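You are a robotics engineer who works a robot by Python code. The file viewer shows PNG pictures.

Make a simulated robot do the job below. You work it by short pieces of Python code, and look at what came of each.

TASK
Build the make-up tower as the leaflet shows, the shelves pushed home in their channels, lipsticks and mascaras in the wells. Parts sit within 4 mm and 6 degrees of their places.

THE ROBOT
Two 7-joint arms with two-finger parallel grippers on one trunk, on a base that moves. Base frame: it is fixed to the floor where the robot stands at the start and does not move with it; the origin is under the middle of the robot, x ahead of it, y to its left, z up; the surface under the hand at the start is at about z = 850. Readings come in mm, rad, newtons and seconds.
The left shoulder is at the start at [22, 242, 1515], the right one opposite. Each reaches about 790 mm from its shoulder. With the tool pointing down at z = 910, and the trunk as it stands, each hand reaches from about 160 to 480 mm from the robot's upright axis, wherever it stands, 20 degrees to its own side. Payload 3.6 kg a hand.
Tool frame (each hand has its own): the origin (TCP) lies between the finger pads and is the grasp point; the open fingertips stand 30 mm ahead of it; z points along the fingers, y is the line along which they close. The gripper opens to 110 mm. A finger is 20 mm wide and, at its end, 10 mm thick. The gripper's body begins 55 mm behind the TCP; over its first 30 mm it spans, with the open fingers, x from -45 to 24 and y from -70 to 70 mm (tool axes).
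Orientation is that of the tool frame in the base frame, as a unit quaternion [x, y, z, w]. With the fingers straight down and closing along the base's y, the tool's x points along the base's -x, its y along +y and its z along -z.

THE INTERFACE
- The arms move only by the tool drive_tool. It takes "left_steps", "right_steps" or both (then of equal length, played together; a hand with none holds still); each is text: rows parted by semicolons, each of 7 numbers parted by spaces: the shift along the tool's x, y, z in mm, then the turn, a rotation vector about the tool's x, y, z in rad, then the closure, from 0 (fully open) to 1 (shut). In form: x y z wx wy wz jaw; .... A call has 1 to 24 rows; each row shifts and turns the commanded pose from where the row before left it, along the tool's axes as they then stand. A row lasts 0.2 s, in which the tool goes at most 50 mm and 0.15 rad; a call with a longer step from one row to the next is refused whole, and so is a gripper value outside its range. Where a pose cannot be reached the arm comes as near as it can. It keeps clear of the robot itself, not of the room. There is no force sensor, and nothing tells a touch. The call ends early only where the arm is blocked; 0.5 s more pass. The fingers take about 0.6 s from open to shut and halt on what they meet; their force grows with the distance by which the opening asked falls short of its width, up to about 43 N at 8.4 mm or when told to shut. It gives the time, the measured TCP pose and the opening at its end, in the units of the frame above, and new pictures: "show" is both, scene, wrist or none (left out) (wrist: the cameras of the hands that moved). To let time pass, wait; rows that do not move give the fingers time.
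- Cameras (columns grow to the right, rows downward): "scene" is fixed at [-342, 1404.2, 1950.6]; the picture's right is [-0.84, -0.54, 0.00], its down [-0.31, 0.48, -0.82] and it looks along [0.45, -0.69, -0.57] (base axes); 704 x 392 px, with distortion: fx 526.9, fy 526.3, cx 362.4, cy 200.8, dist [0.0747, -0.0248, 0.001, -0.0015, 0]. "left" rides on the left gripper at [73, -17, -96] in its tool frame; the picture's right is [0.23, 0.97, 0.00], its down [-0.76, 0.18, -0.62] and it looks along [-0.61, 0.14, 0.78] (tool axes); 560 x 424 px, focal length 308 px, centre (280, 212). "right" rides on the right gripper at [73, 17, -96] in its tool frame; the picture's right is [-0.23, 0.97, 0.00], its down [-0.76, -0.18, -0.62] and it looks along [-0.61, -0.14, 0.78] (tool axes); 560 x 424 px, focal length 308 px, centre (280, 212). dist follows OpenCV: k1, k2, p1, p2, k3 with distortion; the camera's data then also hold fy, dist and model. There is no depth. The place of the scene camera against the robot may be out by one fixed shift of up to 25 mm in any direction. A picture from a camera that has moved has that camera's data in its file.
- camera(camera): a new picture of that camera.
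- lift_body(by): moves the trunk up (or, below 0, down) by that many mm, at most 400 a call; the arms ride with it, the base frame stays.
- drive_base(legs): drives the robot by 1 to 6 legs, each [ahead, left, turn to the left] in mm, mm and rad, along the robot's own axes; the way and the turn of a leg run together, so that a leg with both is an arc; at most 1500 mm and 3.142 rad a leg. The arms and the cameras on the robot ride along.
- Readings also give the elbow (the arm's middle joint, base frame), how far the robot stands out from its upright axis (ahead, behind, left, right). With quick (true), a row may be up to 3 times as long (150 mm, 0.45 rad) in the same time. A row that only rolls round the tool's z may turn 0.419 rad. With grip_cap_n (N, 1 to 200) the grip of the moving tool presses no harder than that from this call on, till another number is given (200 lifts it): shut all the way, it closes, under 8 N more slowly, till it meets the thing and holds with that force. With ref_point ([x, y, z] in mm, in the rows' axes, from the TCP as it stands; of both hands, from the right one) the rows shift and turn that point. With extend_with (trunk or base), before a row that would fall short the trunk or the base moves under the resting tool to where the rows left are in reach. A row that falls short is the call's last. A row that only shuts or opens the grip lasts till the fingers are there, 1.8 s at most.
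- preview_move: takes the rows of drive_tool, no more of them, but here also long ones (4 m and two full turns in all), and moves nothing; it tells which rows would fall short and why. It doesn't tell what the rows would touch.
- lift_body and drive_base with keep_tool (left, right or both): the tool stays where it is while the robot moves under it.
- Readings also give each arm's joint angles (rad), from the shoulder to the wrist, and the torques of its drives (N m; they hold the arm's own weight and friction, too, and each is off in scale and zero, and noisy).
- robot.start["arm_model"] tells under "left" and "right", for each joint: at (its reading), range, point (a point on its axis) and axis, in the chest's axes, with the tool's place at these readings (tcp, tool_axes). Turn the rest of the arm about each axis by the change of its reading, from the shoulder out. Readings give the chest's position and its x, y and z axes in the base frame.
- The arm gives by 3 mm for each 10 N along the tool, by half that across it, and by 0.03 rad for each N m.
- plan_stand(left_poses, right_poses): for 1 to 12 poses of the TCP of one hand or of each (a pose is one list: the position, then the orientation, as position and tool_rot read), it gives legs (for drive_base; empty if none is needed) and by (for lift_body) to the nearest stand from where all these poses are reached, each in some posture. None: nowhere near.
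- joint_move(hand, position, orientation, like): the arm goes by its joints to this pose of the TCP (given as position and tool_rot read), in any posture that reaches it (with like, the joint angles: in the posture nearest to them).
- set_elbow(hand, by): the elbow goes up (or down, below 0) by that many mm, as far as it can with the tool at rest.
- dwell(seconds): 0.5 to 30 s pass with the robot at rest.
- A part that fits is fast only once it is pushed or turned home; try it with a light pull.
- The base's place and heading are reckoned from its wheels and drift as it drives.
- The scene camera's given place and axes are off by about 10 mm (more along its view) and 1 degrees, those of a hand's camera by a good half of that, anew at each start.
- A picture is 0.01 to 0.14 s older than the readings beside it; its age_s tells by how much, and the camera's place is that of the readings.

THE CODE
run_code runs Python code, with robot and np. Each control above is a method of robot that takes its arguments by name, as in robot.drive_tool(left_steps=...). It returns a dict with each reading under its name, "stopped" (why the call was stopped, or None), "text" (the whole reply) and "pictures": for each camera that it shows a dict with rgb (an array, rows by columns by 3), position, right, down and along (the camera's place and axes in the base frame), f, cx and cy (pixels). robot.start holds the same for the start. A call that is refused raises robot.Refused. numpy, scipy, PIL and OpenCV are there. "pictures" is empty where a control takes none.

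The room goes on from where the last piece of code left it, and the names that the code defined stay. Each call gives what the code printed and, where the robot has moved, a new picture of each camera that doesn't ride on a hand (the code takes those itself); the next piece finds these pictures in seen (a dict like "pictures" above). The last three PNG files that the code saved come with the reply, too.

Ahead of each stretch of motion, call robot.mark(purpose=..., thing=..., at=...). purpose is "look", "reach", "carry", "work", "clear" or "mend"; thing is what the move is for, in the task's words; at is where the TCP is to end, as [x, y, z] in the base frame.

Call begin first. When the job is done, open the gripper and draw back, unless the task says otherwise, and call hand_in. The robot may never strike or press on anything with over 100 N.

Request:
begin()

```text
The code runs in /workdir/runs/start0.
time_s: 0.0
left_position: [386.2, 248.7, 1186.3]
left_tool_rot: [0.0, 1.0, 0.0, 0.0]
left_opening: 110.0
left_joint angles: [0.428, 0.564, -0.471, 1.93, 1.843, -2.639, 1.738]
left_joint torques: [11.36, 3.78, 3.9, 4.52, 0.03, 0.08, -0.09]
left_elbow: [158.0, 396.3, 1278.6]
right_position: [282.7, -26.8, 1096.9]
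right_tool_rot: [0.0, 1.0, 0.0, -0.001]
right_opening: 110.0
right_joint angles: [0.113, -0.028, -0.724, 1.845, 1.068, -2.536, 1.756]
right_joint torques: [7.71, -4.68, -0.04, 3.59, -0.05, 0.07, 0.14]
right_elbow: [77.5, -214.5, 1208.5]
trunk travel left (down, up): [-629.0, 135.0]
robot x, y, heading: [-3.2, 0.6, 0.002]
stands out: [438.0, 275.0, 473.0, 305.0]
chest position: [1.3, 0.7, 1515.0]
chest axes: [[1.0, 0.0, -0.0046], [0.0, 1.0, -0.0001], [0.0046, 0.0001, 1.0]]
at 0 s; pictures: scene
```

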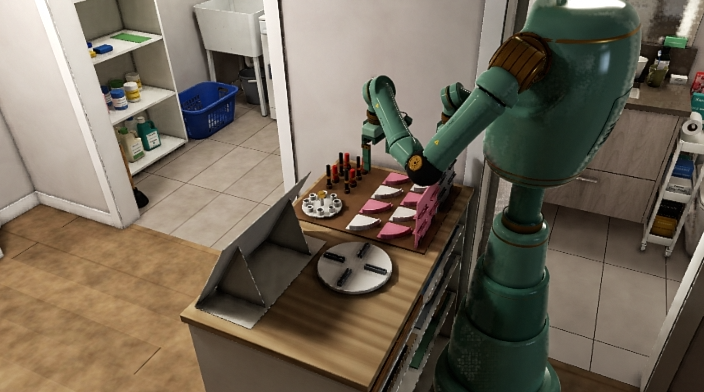

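```python
from PIL import Image
import cv2
print(robot.start.keys())
print(robot.start['arm_model'])
P={}
for c in ['scene','left','right']:
    r=robot.camera(camera=c)
    p=r['pictures'][c]; P[c]=p
    print(c,{k:v for k,v in p.items() if k!='rgb'})
    im=Image.fromarray(p['rgb'])
    if c=='scene': im=im.crop((170,120,500,392)).resize((1320,1088),Image.LANCZOS)
    else: im=im.resize((1120,848),Image.LANCZOS)
    im.save(c+'.png')
```

```text
dict_keys(['stopped', 'text', 'time_s', 'left_position', 'left_tool_rot', 'left_opening', 'left_joint angles', 'left_joint torques', 'left_elbow', 'right_position', 'right_tool_rot', 'right_opening', 'right_joint angles', 'right_joint torques', 'right_elbow', 'trunk travel left (down, up)', 'robot x, y, heading', 'stands out', 'chest position', 'chest axes', 'pictures', 'arm_model'])
{'left': {'at': [0.42795, 0.56304, -0.47159, 1.93051, 1.84237, -2.63841, 1.73887], 'range': [[-1.15192, 2.96706], [-0.40143, 2.56563], [-2.56563, 2.56563], [0.03491, 2.51327], [-2.86234, 2.86234], [-2.86234, 2.86234], [-3.00197, 3.00197]], 'point': [[19.6, 173.5, 0.3], [19.6, 241.5, 0.3], [52.4, 291.5, -71.7], [155.7, 396.9, -235.4], [241.8, 357.1, -217.0], [384.6, 249.8, -136.6], [384.9, 249.8, -191.6]], 'axis': [[0.0, -1.0, -0.0001], [0.9097, 0.0, 0.4152], [-0.3511, -0.5339, 0.7692], [-0.2158, -0.7532, -0.6213], [-0.7292, 0.5475, -0.4104], [-0.8563, 0.1448, 0.4958], [-0.0051, -0.0001, 1.0]], 'slides': [False, False, False, False, False, False, False], 'tcp': [385.6, 249.9, -326.6], 'tool_axes': [[-1.0, 0.0, -0.0051], [0.0, 1.0, 0.0001], [0.0051, 0.0001, -1.0]]}, 'right': {'at': [0.11414, -0.0281, -0.72449, 1.84516, 1.06762, -2.53561, 1.75598], 'range': [[-1.15192, 2.96706], [-0.40143, 2.56563], [-2.56563, 2.56563], [0.03491, 2.51327], [-2.86234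, 2.86234], [-2.86234, 2.86234], [-3.00197, 3.00197]], 'point': [[19.6, -173.9, 0.2], [19.6, -241.9, 0.2], [30.3, -239.3, -92.7], [76.8, -213.8, -306.6], [148.8, -149.7, -299.6], [282.6, -26.3, -227.3], [282.9, -26.3, -282.3]], 'axis': [[0.0, -1.0, -0.0001], [-0.9935, 0.0, -0.1141], [0.1141, 0.0282, -0.9931], [0.6608, -0.7486, 0.0546], [0.6832, 0.63, 0.3693], [0.8534, 0.1594, -0.4963], [0.0045, 0.0, -1.0]], 'slides': [False, False, False, False, False, False, False], 'tcp': [283.5, -26.3, -417.3], 'tool_axes': [[-1.0, 0.0001, -0.0045], [0.0001, 1.0, 0.0], [0.0045, 0.0, -1.0]]}}
scene {'position': array([-342. , 1404.2, 1950.6]), 'right': array([-0.8403, -0.542 ,  0.    ]), 'down': array([-0.3067,  0.4755, -0.8245]), 'along': array([ 0.4469, -0.6929, -0.5658]), 'f': 526.9, 'cx': 362.4, 'cy': 200.8, 'fy': 526.3, 'dist': array([ 0.0747, -0.0248,  0.001 , -0.0015,  0.    ]), 'model': 'radial', 'age_s': 0.051}
left {'position': array([ 312.8,  233.1, 1282.8]), 'right': array([-0.2271,  0.9738,  0.0013]), 'down': array([0.762 , 0.1769, 0.6229]), 'along': array([ 0.6065,  0.1425, -0.7823]), 'f': 307.5, 'cx': 280.0, 'cy': 212.0, 'age_s': 0.021}
right {'position': array([ 210.8,   -8.4, 1191.7]), 'right': array([ 0.2268,  0.9739, -0.0012]), 'down': array([ 0.7615, -0.1766,  0.6237]), 'along': array([ 0.6072, -0.1423, -0.7817]), 'f': 307.5, 'cx': 280.0, 'cy': 212.0, 'age_s': 0.036}
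at 0 s; pictures: scene.png, left.png, right.png
```

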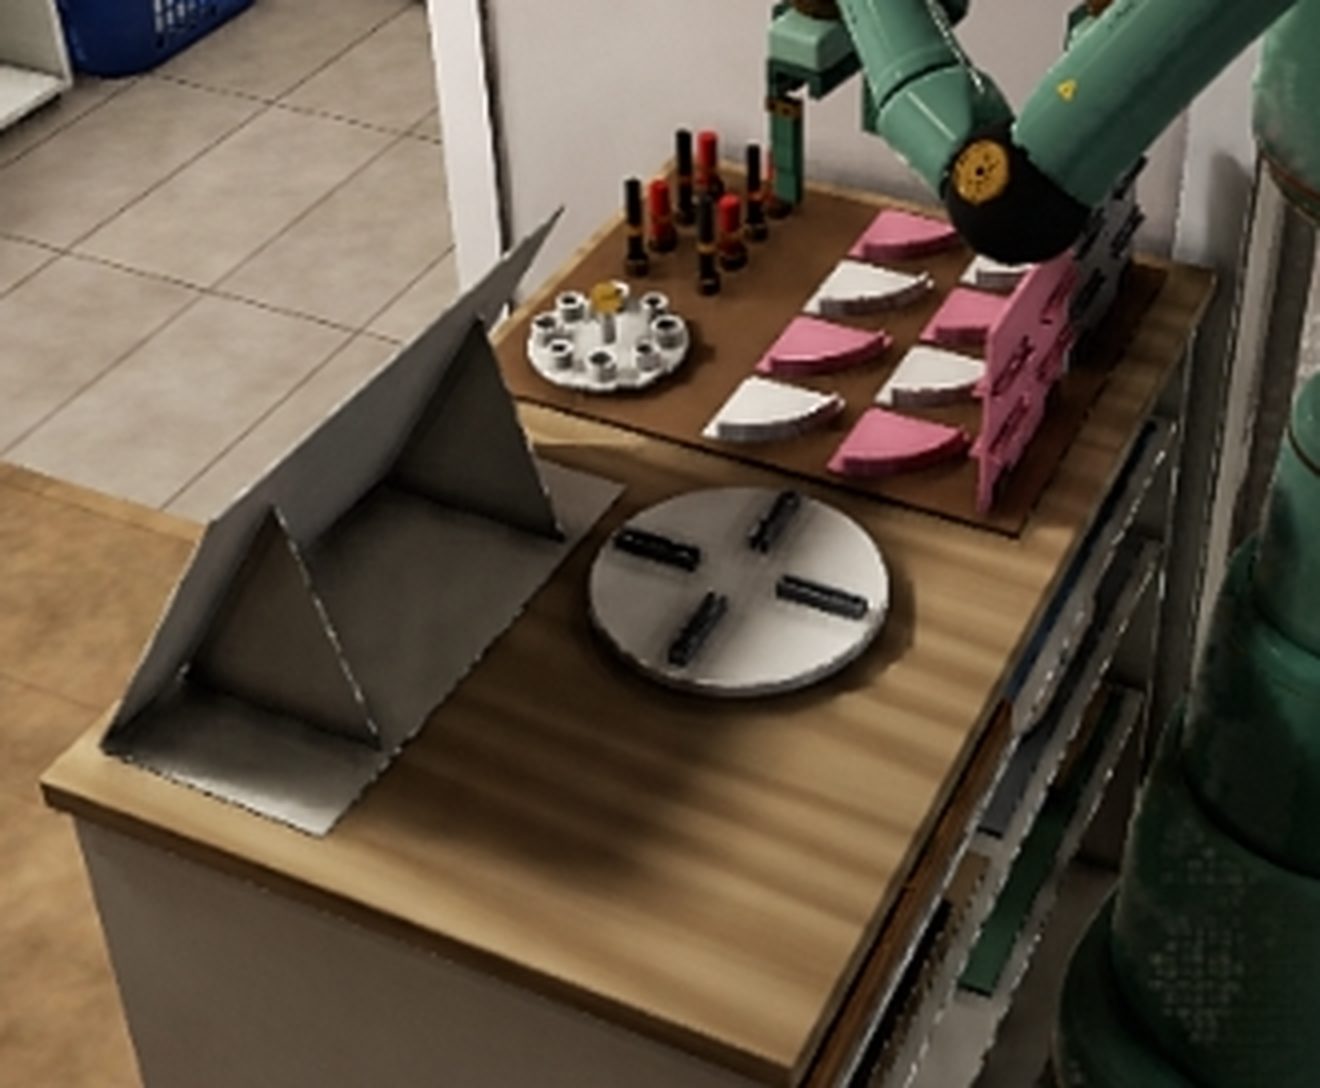

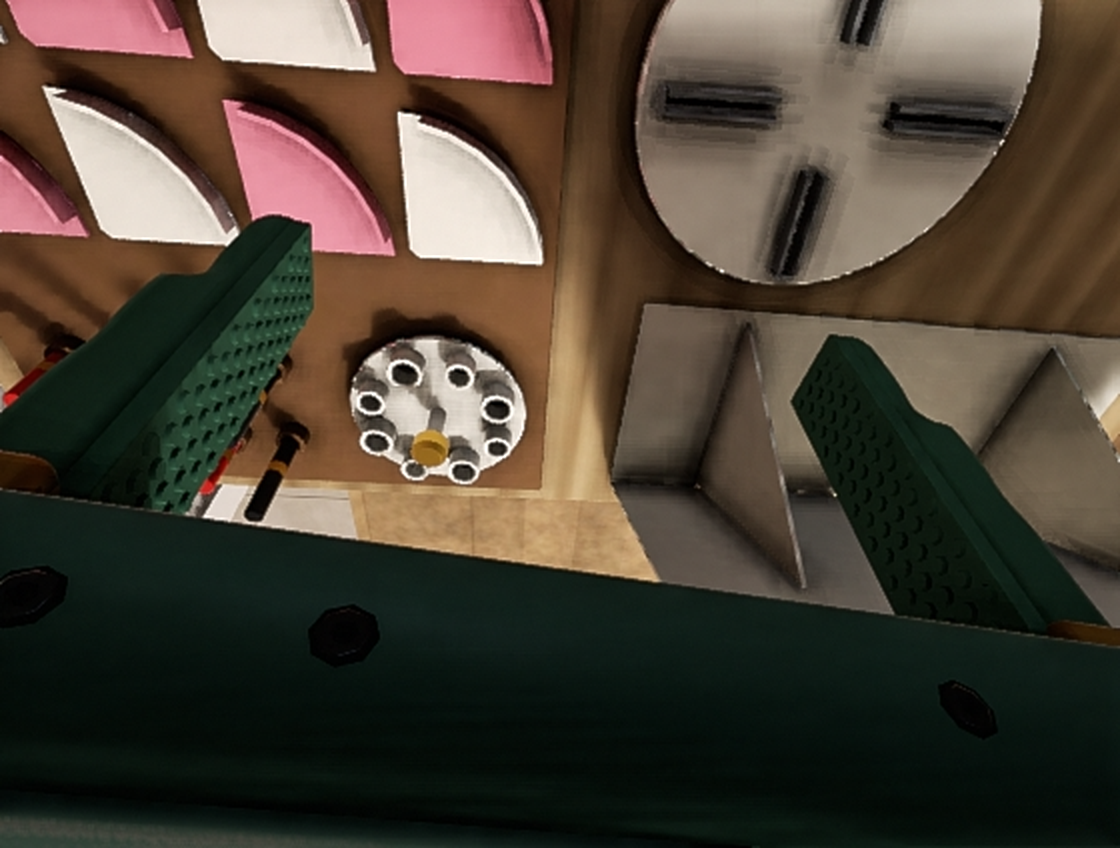

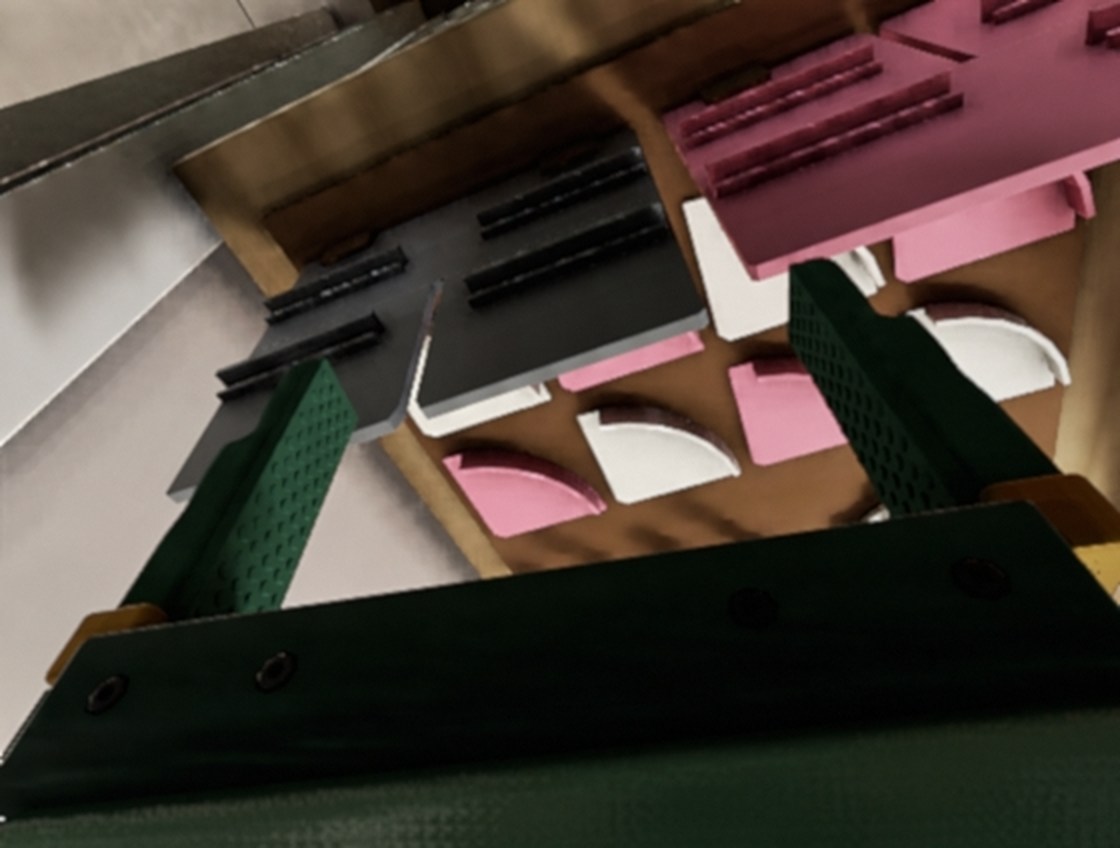

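```python
from scipy.spatial.transform import Rotation as Rot
from PIL import ImageDraw
def Rm(p): return np.array([p['right'],p['down'],p['along']])
def proj(p,X):
    X=np.atleast_2d(np.array(X,float)); c=(X-p['position'])@Rm(p).T
    x=c[:,0]/c[:,2]; y=c[:,1]/c[:,2]
    if 'dist' in p and p['dist'] is not None:
        k1,k2,p1,p2,k3=p['dist']; r2=x*x+y*y; g=1+k1*r2+k2*r2**2+k3*r2**3
        x,y=x*g+2*p1*x*y+p2*(r2+2*x*x), y*g+p1*(r2+2*y*y)+2*p2*x*y
    return np.c_[p['f']*x+p['cx'],p.get('fy',p['f'])*y+p['cy']]
def ray(p,uv):
    uv=np.array(uv,float)
    if 'dist' in p and p['dist'] is not None:
        K=np.array([[p['f'],0,p['cx']],[0,p['fy'],p['cy']],[0,0,1]])
        x,y=cv2.undistortPoints(uv.reshape(1,1,2),K,np.array(p['dist'])).ravel()
    else: x=(uv[0]-p['cx'])/p['f']; y=(uv[1]-p['cy'])/p['f']
    d=np.array([x,y,1.])@Rm(p); return d/np.linalg.norm(d)
def bp(p,uv,z):
    d=ray(p,uv); return p['position']+d*(z-p['position'][2])/d[2]
def tri(obs):
    A=np.zeros((3,3)); b=np.zeros(3)
    for p,uv in obs:
        d=ray(p,uv); M=np.eye(3)-np.outer(d,d); A+=M; b+=M@p['position']
    X=np.linalg.solve(A,b)
    return X,[np.round(proj(p,X)[0]-uv,1) for p,uv in obs]
def ortho(p,z,xr,yr,s=2,grid=50):
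    # picture: up = +x, left = +y
    xs=np.arange(xr[1],xr[0],-1/s); ys=np.arange(yr[1],yr[0],-1/s)
    Y,X=np.meshgrid(ys,xs)
    W=np.c_[X.ravel(),Y.ravel(),np.full(X.size,z)]
    uv=proj(p,W); dep=(W-p['position'])@p['along']; uv[dep<1]=-10
    uv=uv.reshape(X.shape+(2,)).astype(np.float32)
    im=Image.fromarray(cv2.remap(p['rgb'],uv[...,0],uv[...,1],cv2.INTER_CUBIC))
    d=ImageDraw.Draw(im,'RGBA')
    if grid:
        for x in range(int(np.ceil(xr[0]/grid))*grid,int(xr[1]),grid):
            d.line([(0,(xr[1]-x)*s),(im.width,(xr[1]-x)*s)],fill=(0,255,255,70)); d.text((2,(xr[1]-x)*s),str(x),fill=(0,255,255))
        for y in range(int(np.ceil(yr[0]/grid))*grid,int(yr[1]),grid):
            d.line([((yr[1]-y)*s,0),((yr[1]-y)*s,im.height)],fill=(0,255,255,70)); d.text(((yr[1]-y)*s+2,2),str(y),fill=(0,255,255))
    return im
def crop(p,box,s=4,grid=0,gamma=1):
    a=p['rgb']
    if gamma!=1: a=(255*(a/255.)**gamma).astype(np.uint8)
    im=Image.fromarray(a).crop(box); im=im.resize((im.width*s,im.height*s),Image.BICUBIC)
    if grid:
        d=ImageDraw.Draw(im,'RGBA')
        for u in range((box[0]//grid+1)*grid,box[2],grid):
            d.line([((u-box[0]+.5)*s,0),((u-box[0]+.5)*s,im.height)],fill=(0,255,255,50)); d.text(((u-box[0]+.5)*s+2,2),str(u),fill=(0,255,255))
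        for v in range((box[1]//grid+1)*grid,box[3],grid):
            d.line([(0,(v-box[1]+.5)*s),(im.width,(v-box[1]+.5)*s)],fill=(0,255,255,50)); d.text((2,(v-box[1]+.5)*s),str(v),fill=(0,255,255))
    return im
P0=dict(P)
ortho(P['scene'],850,(150,850),(-300,800),1.25).save('a.png')
ortho(P['left'],855,(150,850),(-300,800),1.25).save('b.png')
ortho(P['right'],855,(150,850),(-300,800),1.25).save('c.png')
def sz(u,v): return (170+u/4-.375,120+v/4-.375)
for n,uv in dict(tabFL=(42,780),tabNL=(795,1072),tabNR=(1215,272),tabFR=(680,158),stand1=(105,750),stand2=(325,835),stand3=(630,485)).items():
    print(n,bp(P['scene'],sz(*uv),850).round())
```

```text
tabFL [650. 801. 850.]
tabNL [ 82. 720. 850.]
tabNR [ 219. -249.  850.]
tabFR [ 774. -151.  850.]
stand1 [635. 758. 850.]
stand2 [450. 734. 850.]
stand3 [498. 318. 850.]
at 0 s; pictures: a.png, b.png, c.png
```

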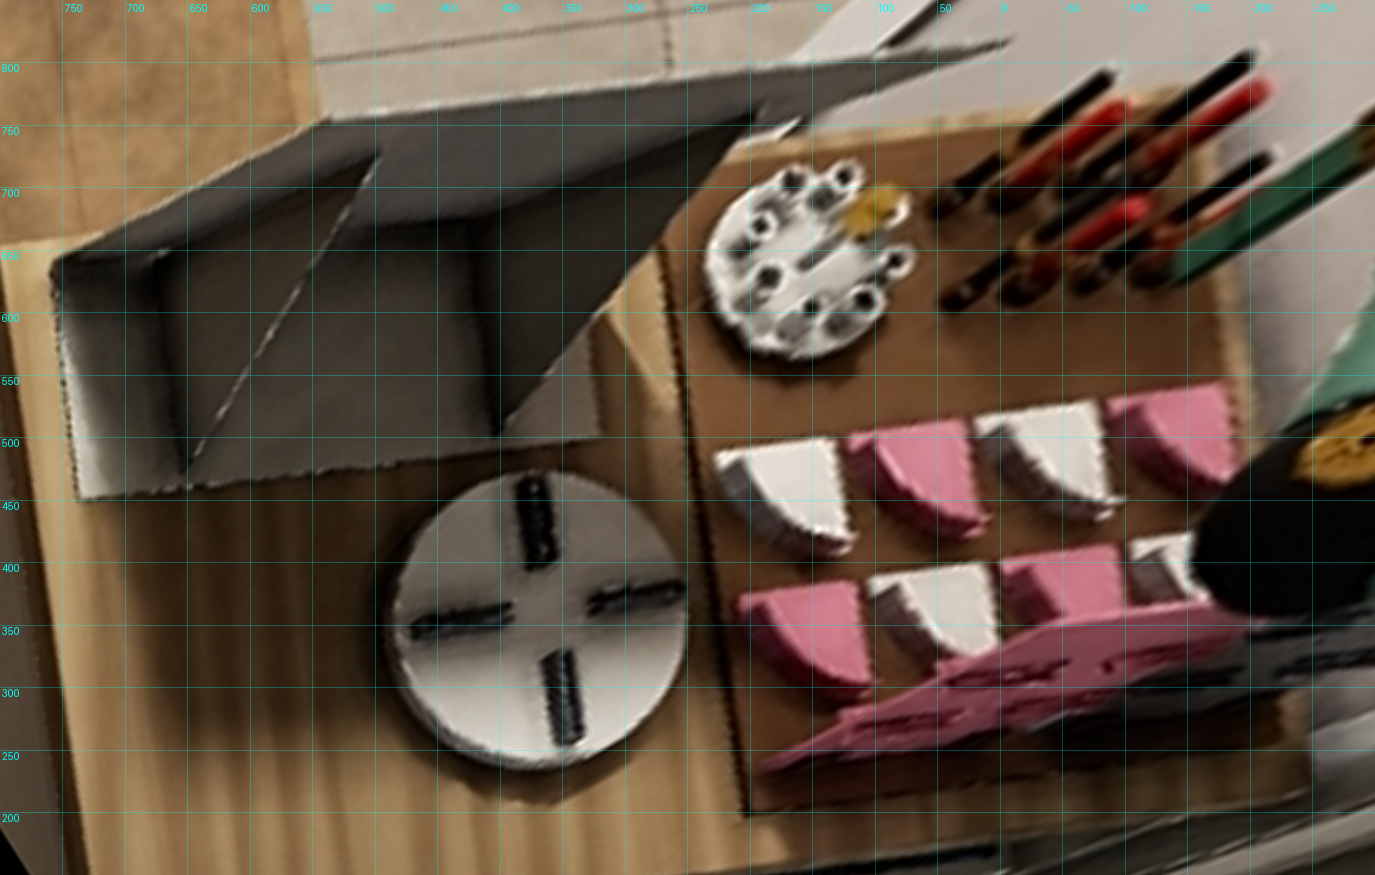

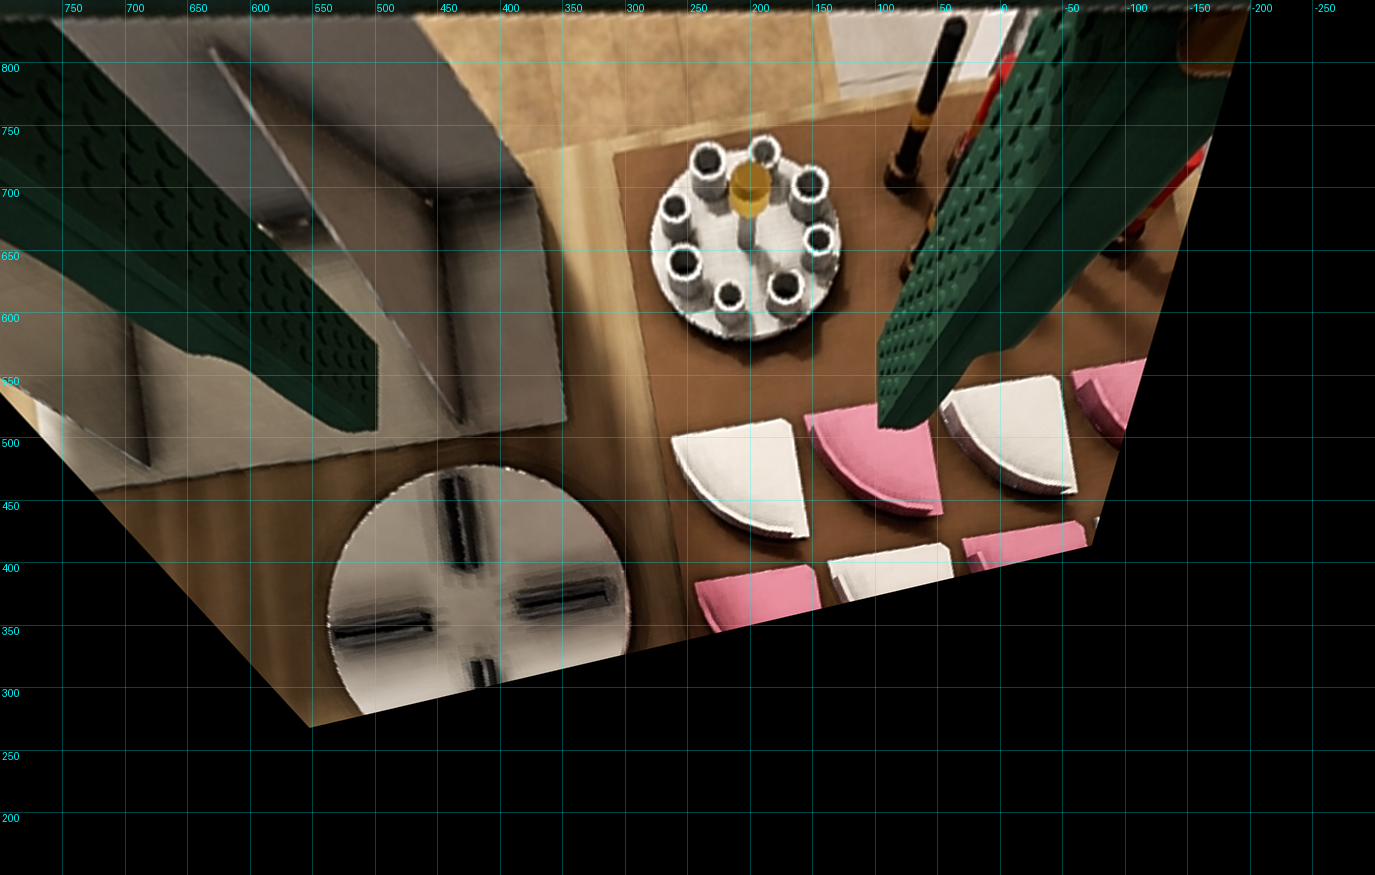

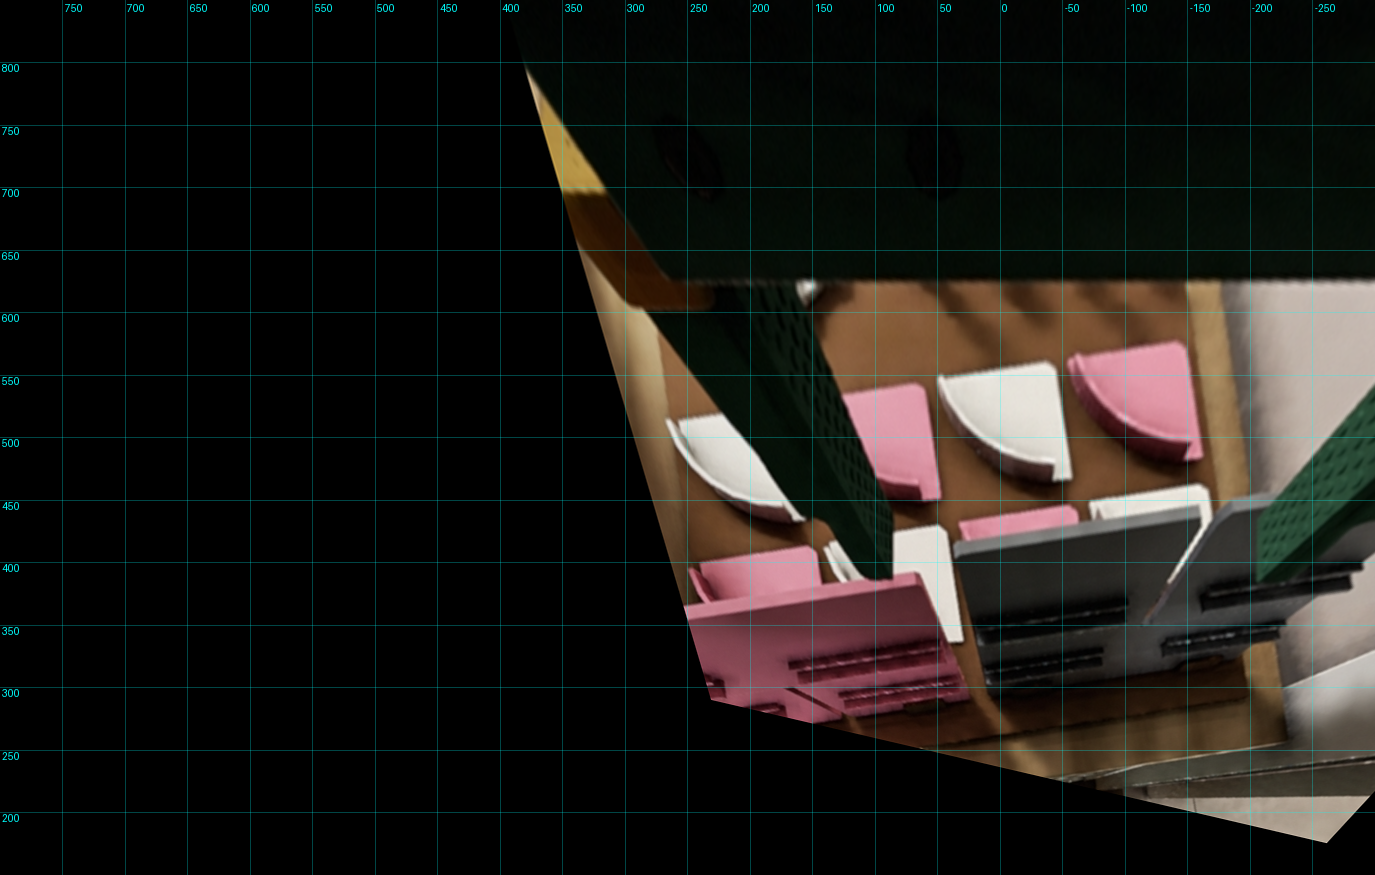

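```python
crop(P['scene'],(0,0,704,392),2,gamma=.7).save('a.png')
crop(P['scene'],(340,170,640,392),4,gamma=.5,grid=20).save('b.png')
crop(P['scene'],(180,160,340,340),6,gamma=.7,grid=20).save('c.png')
def Q(R): return Rot.from_matrix(R).as_quat().tolist()
def Rdown(yaw=0,tilt=0):
    # yaw 0: tool x = -base x ; tilt>0 : fingers lean toward tool -x (forward at yaw 0)
    return Rot.from_euler('z',yaw,degrees=True).as_matrix()@np.diag([-1.,1,-1])@Rot.from_euler('y',-tilt,degrees=True).as_matrix()
for pos,R in [((700,150,930),Rdown(0)),((700,150,930),Rdown(0,45)),((750,560,1250),Rdown(180)),((650,560,1250),Rdown(180)),((650,450,1350),Rdown(180)),((650,450,1350),Rdown(-120)),((650,450,1350),Rdown(120))]:
    r=robot.plan_stand(left_poses=[list(pos)+Q(R)]); print(pos,r['text'])
```

```text
(700, 150, 930) legs: [[0.0, -75.0, 0.0], [0.0, 0.0, -0.524]]
by: -400.0
(700, 150, 930) legs: []
by: -400.0
(750, 560, 1250) legs: [[1050.0, 225.0, 0.0]]
by: 0.0
(650, 560, 1250) legs: [[975.0, 450.0, 0.0]]
by: 0.0
(650, 450, 1350) legs: [[-75.0, 300.0, 0.0], [0.0, 0.0, -1.047]]
by: 0.0
(650, 450, 1350) legs: [[-75.0, 300.0, 0.0], [0.0, 0.0, -1.047]]
by: 0.0
(650, 450, 1350) legs: [[-75.0, 300.0, 0.0], [0.0, 0.0, -1.047]]
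by: 0.0
at 0 s; pictures: scene, a.png, b.png, c.png
```

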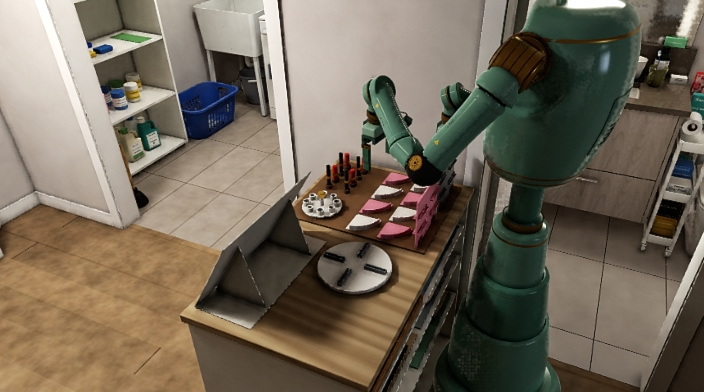

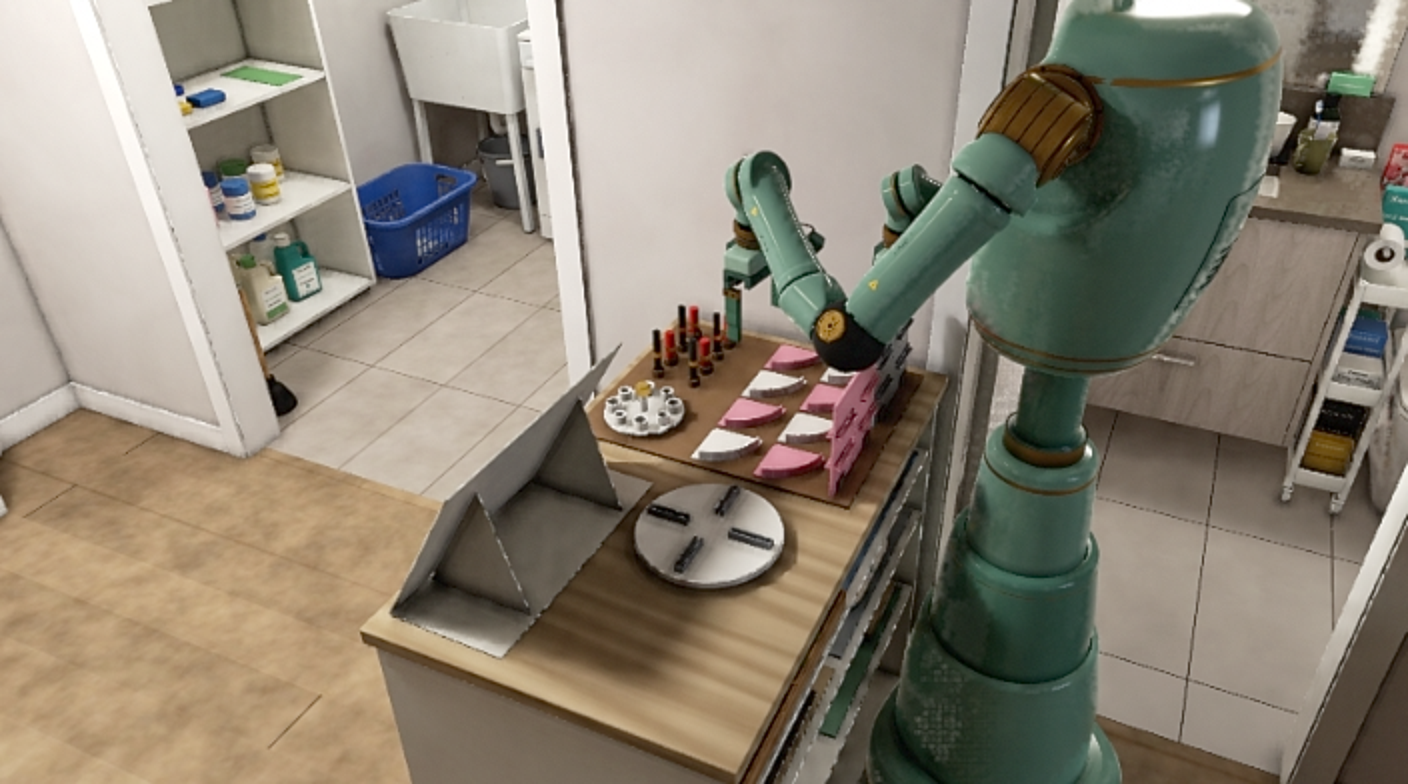

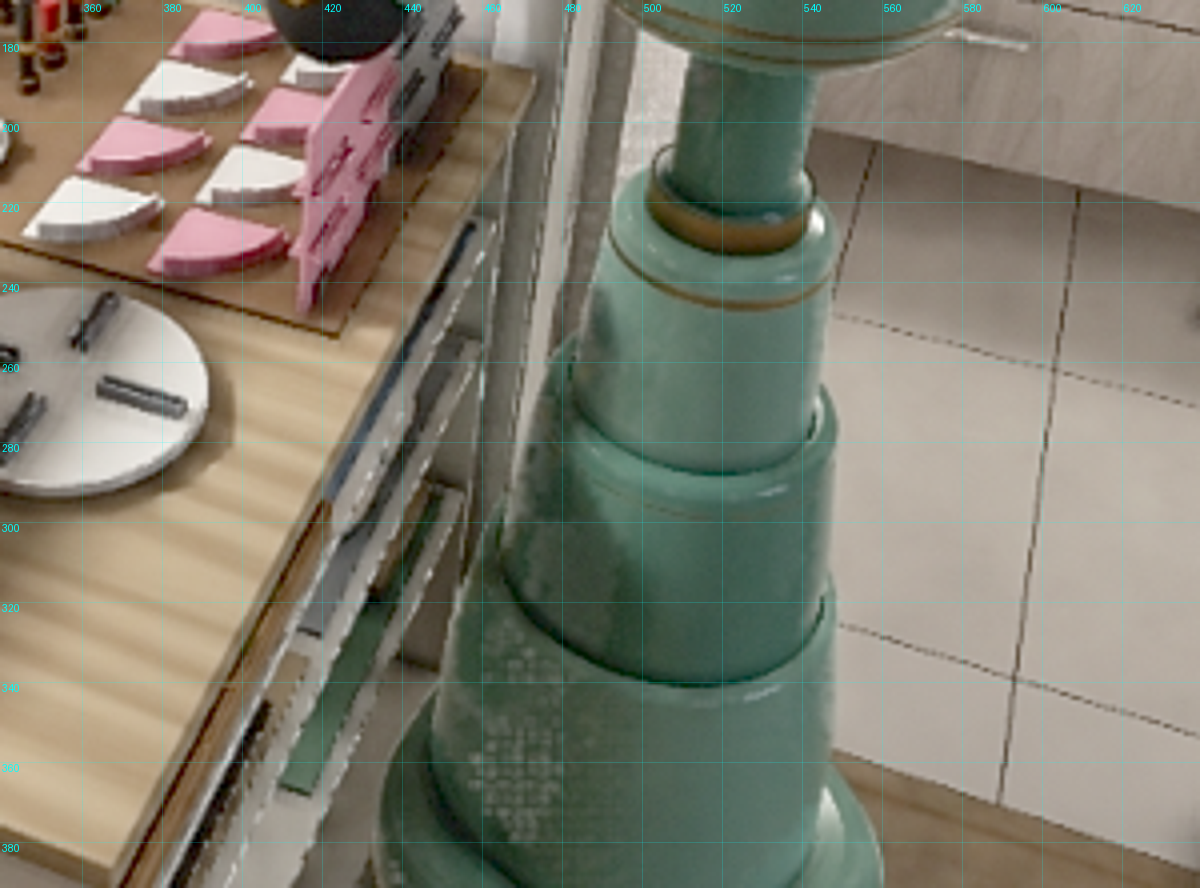

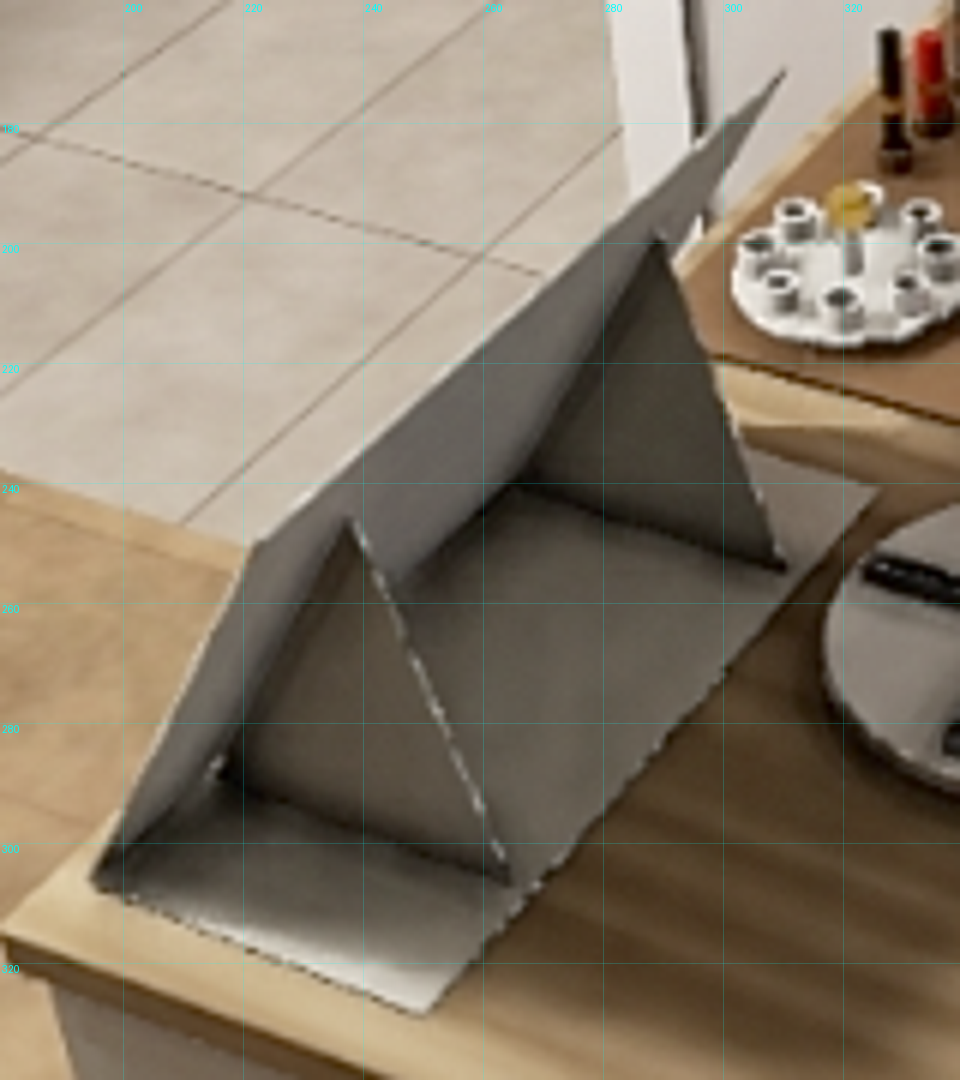

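```python
p=P0['scene']
im=crop(p,(0,0,704,392),2,gamma=.7); d=ImageDraw.Draw(im)
def poly(d,p,pts,s,off=(0,0),col=(0,255,255)):
    uv=(proj(p,pts)-off+.5)*s; d.line([tuple(x) for x in uv],fill=col,width=1)
t=np.linspace(0,2*np.pi,60)
for z,r in [(0,275),(250,275),(450,200),(850,130),(1100,60)]:
    poly(d,p,np.c_[r*np.cos(t),r*np.sin(t)-45,np.full(60,z)],2)
poly(d,p,[[0,-45,0],[0,-45,1500]],2)
im.save('a.png')
A=bp(p,(194.5,306.5),852); B=bp(p,(250,328),852); print(A,B)
n=np.cross(A-B,[0,0,1]); 
dd=ray(p,(221.5,250)); T=p['position']+dd*((A-p['position'])@n)/(dd@n); print('top near',T, np.linalg.norm(T-A))
print('top far',bp(p,(310,171),T[2]))
for uv in [(286,451),(430,430),(680,250),(250,1000)]:
    pass
for n,uv in dict(wallbase1=(0,225),wallbase2=(37,207),wallbase3=(123,228),door=(137,215),rwall=(605,385),rwall2=(549,357)).items(): print(n,bp(p,uv,0).round())
crop(P0['right'],(0,0,560,300),2,gamma=.5,grid=20).save('b.png')
```

```text
[637.9403904  759.83210577 852.        ] [451.10015322 735.7740753  852.        ]
top near [ 499.45602539  742.00050203 1108.1648136 ] 291.7469745721095
top far [ 546.75622688  323.53504321 1108.1648136 ]
wallbase1 [2876.  399.    0.]
wallbase2 [2878.  178.    0.]
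wallbase3 [2249.   35.    0.]
door [2291.  -96.    0.]
rwall [-428. -377.   -0.]
rwall2 [-189. -392.    0.]
at 0 s; pictures: a.png, b.png
```

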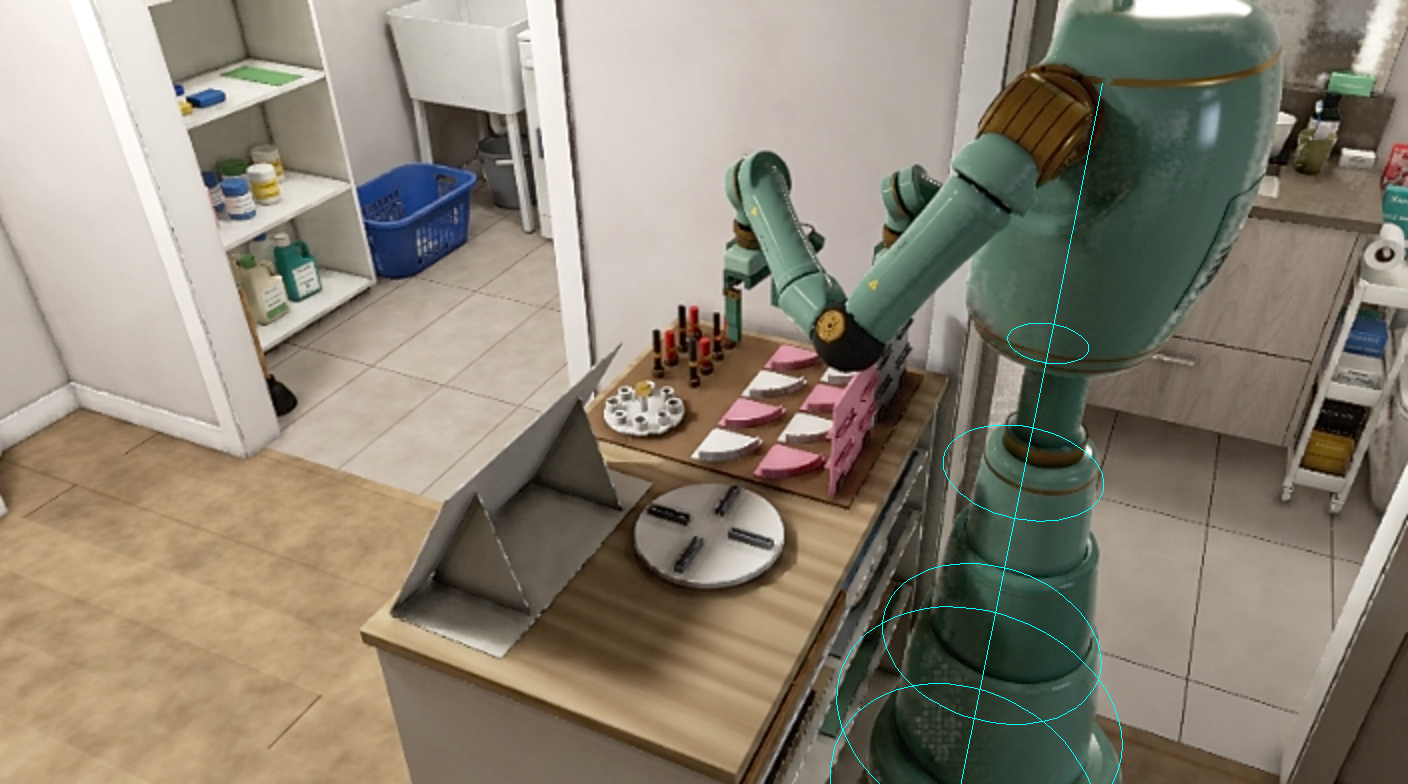

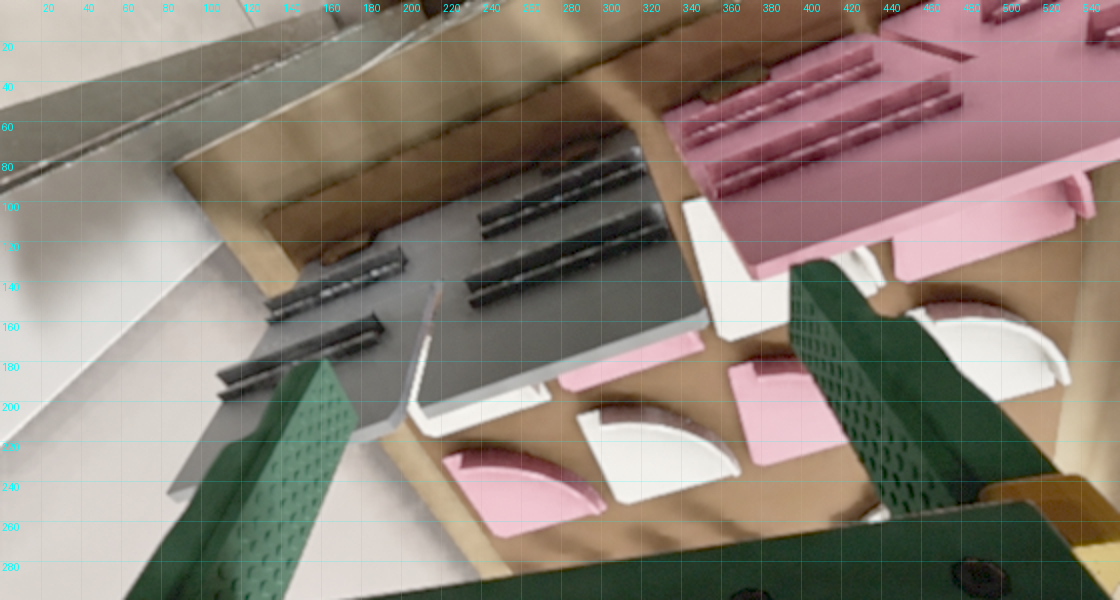

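```python
crop(P0['scene'],(290,130,480,300),7,grid=10,gamma=.8).save('a.png')
crop(P0['left'],(0,0,560,260),3,grid=20,gamma=.8).save('b.png')
crop(P0['scene'],(380,250,620,392),6,grid=10,gamma=.45).save('c.png')
```

```text
at 0 s; pictures: a.png, b.png, c.png
```

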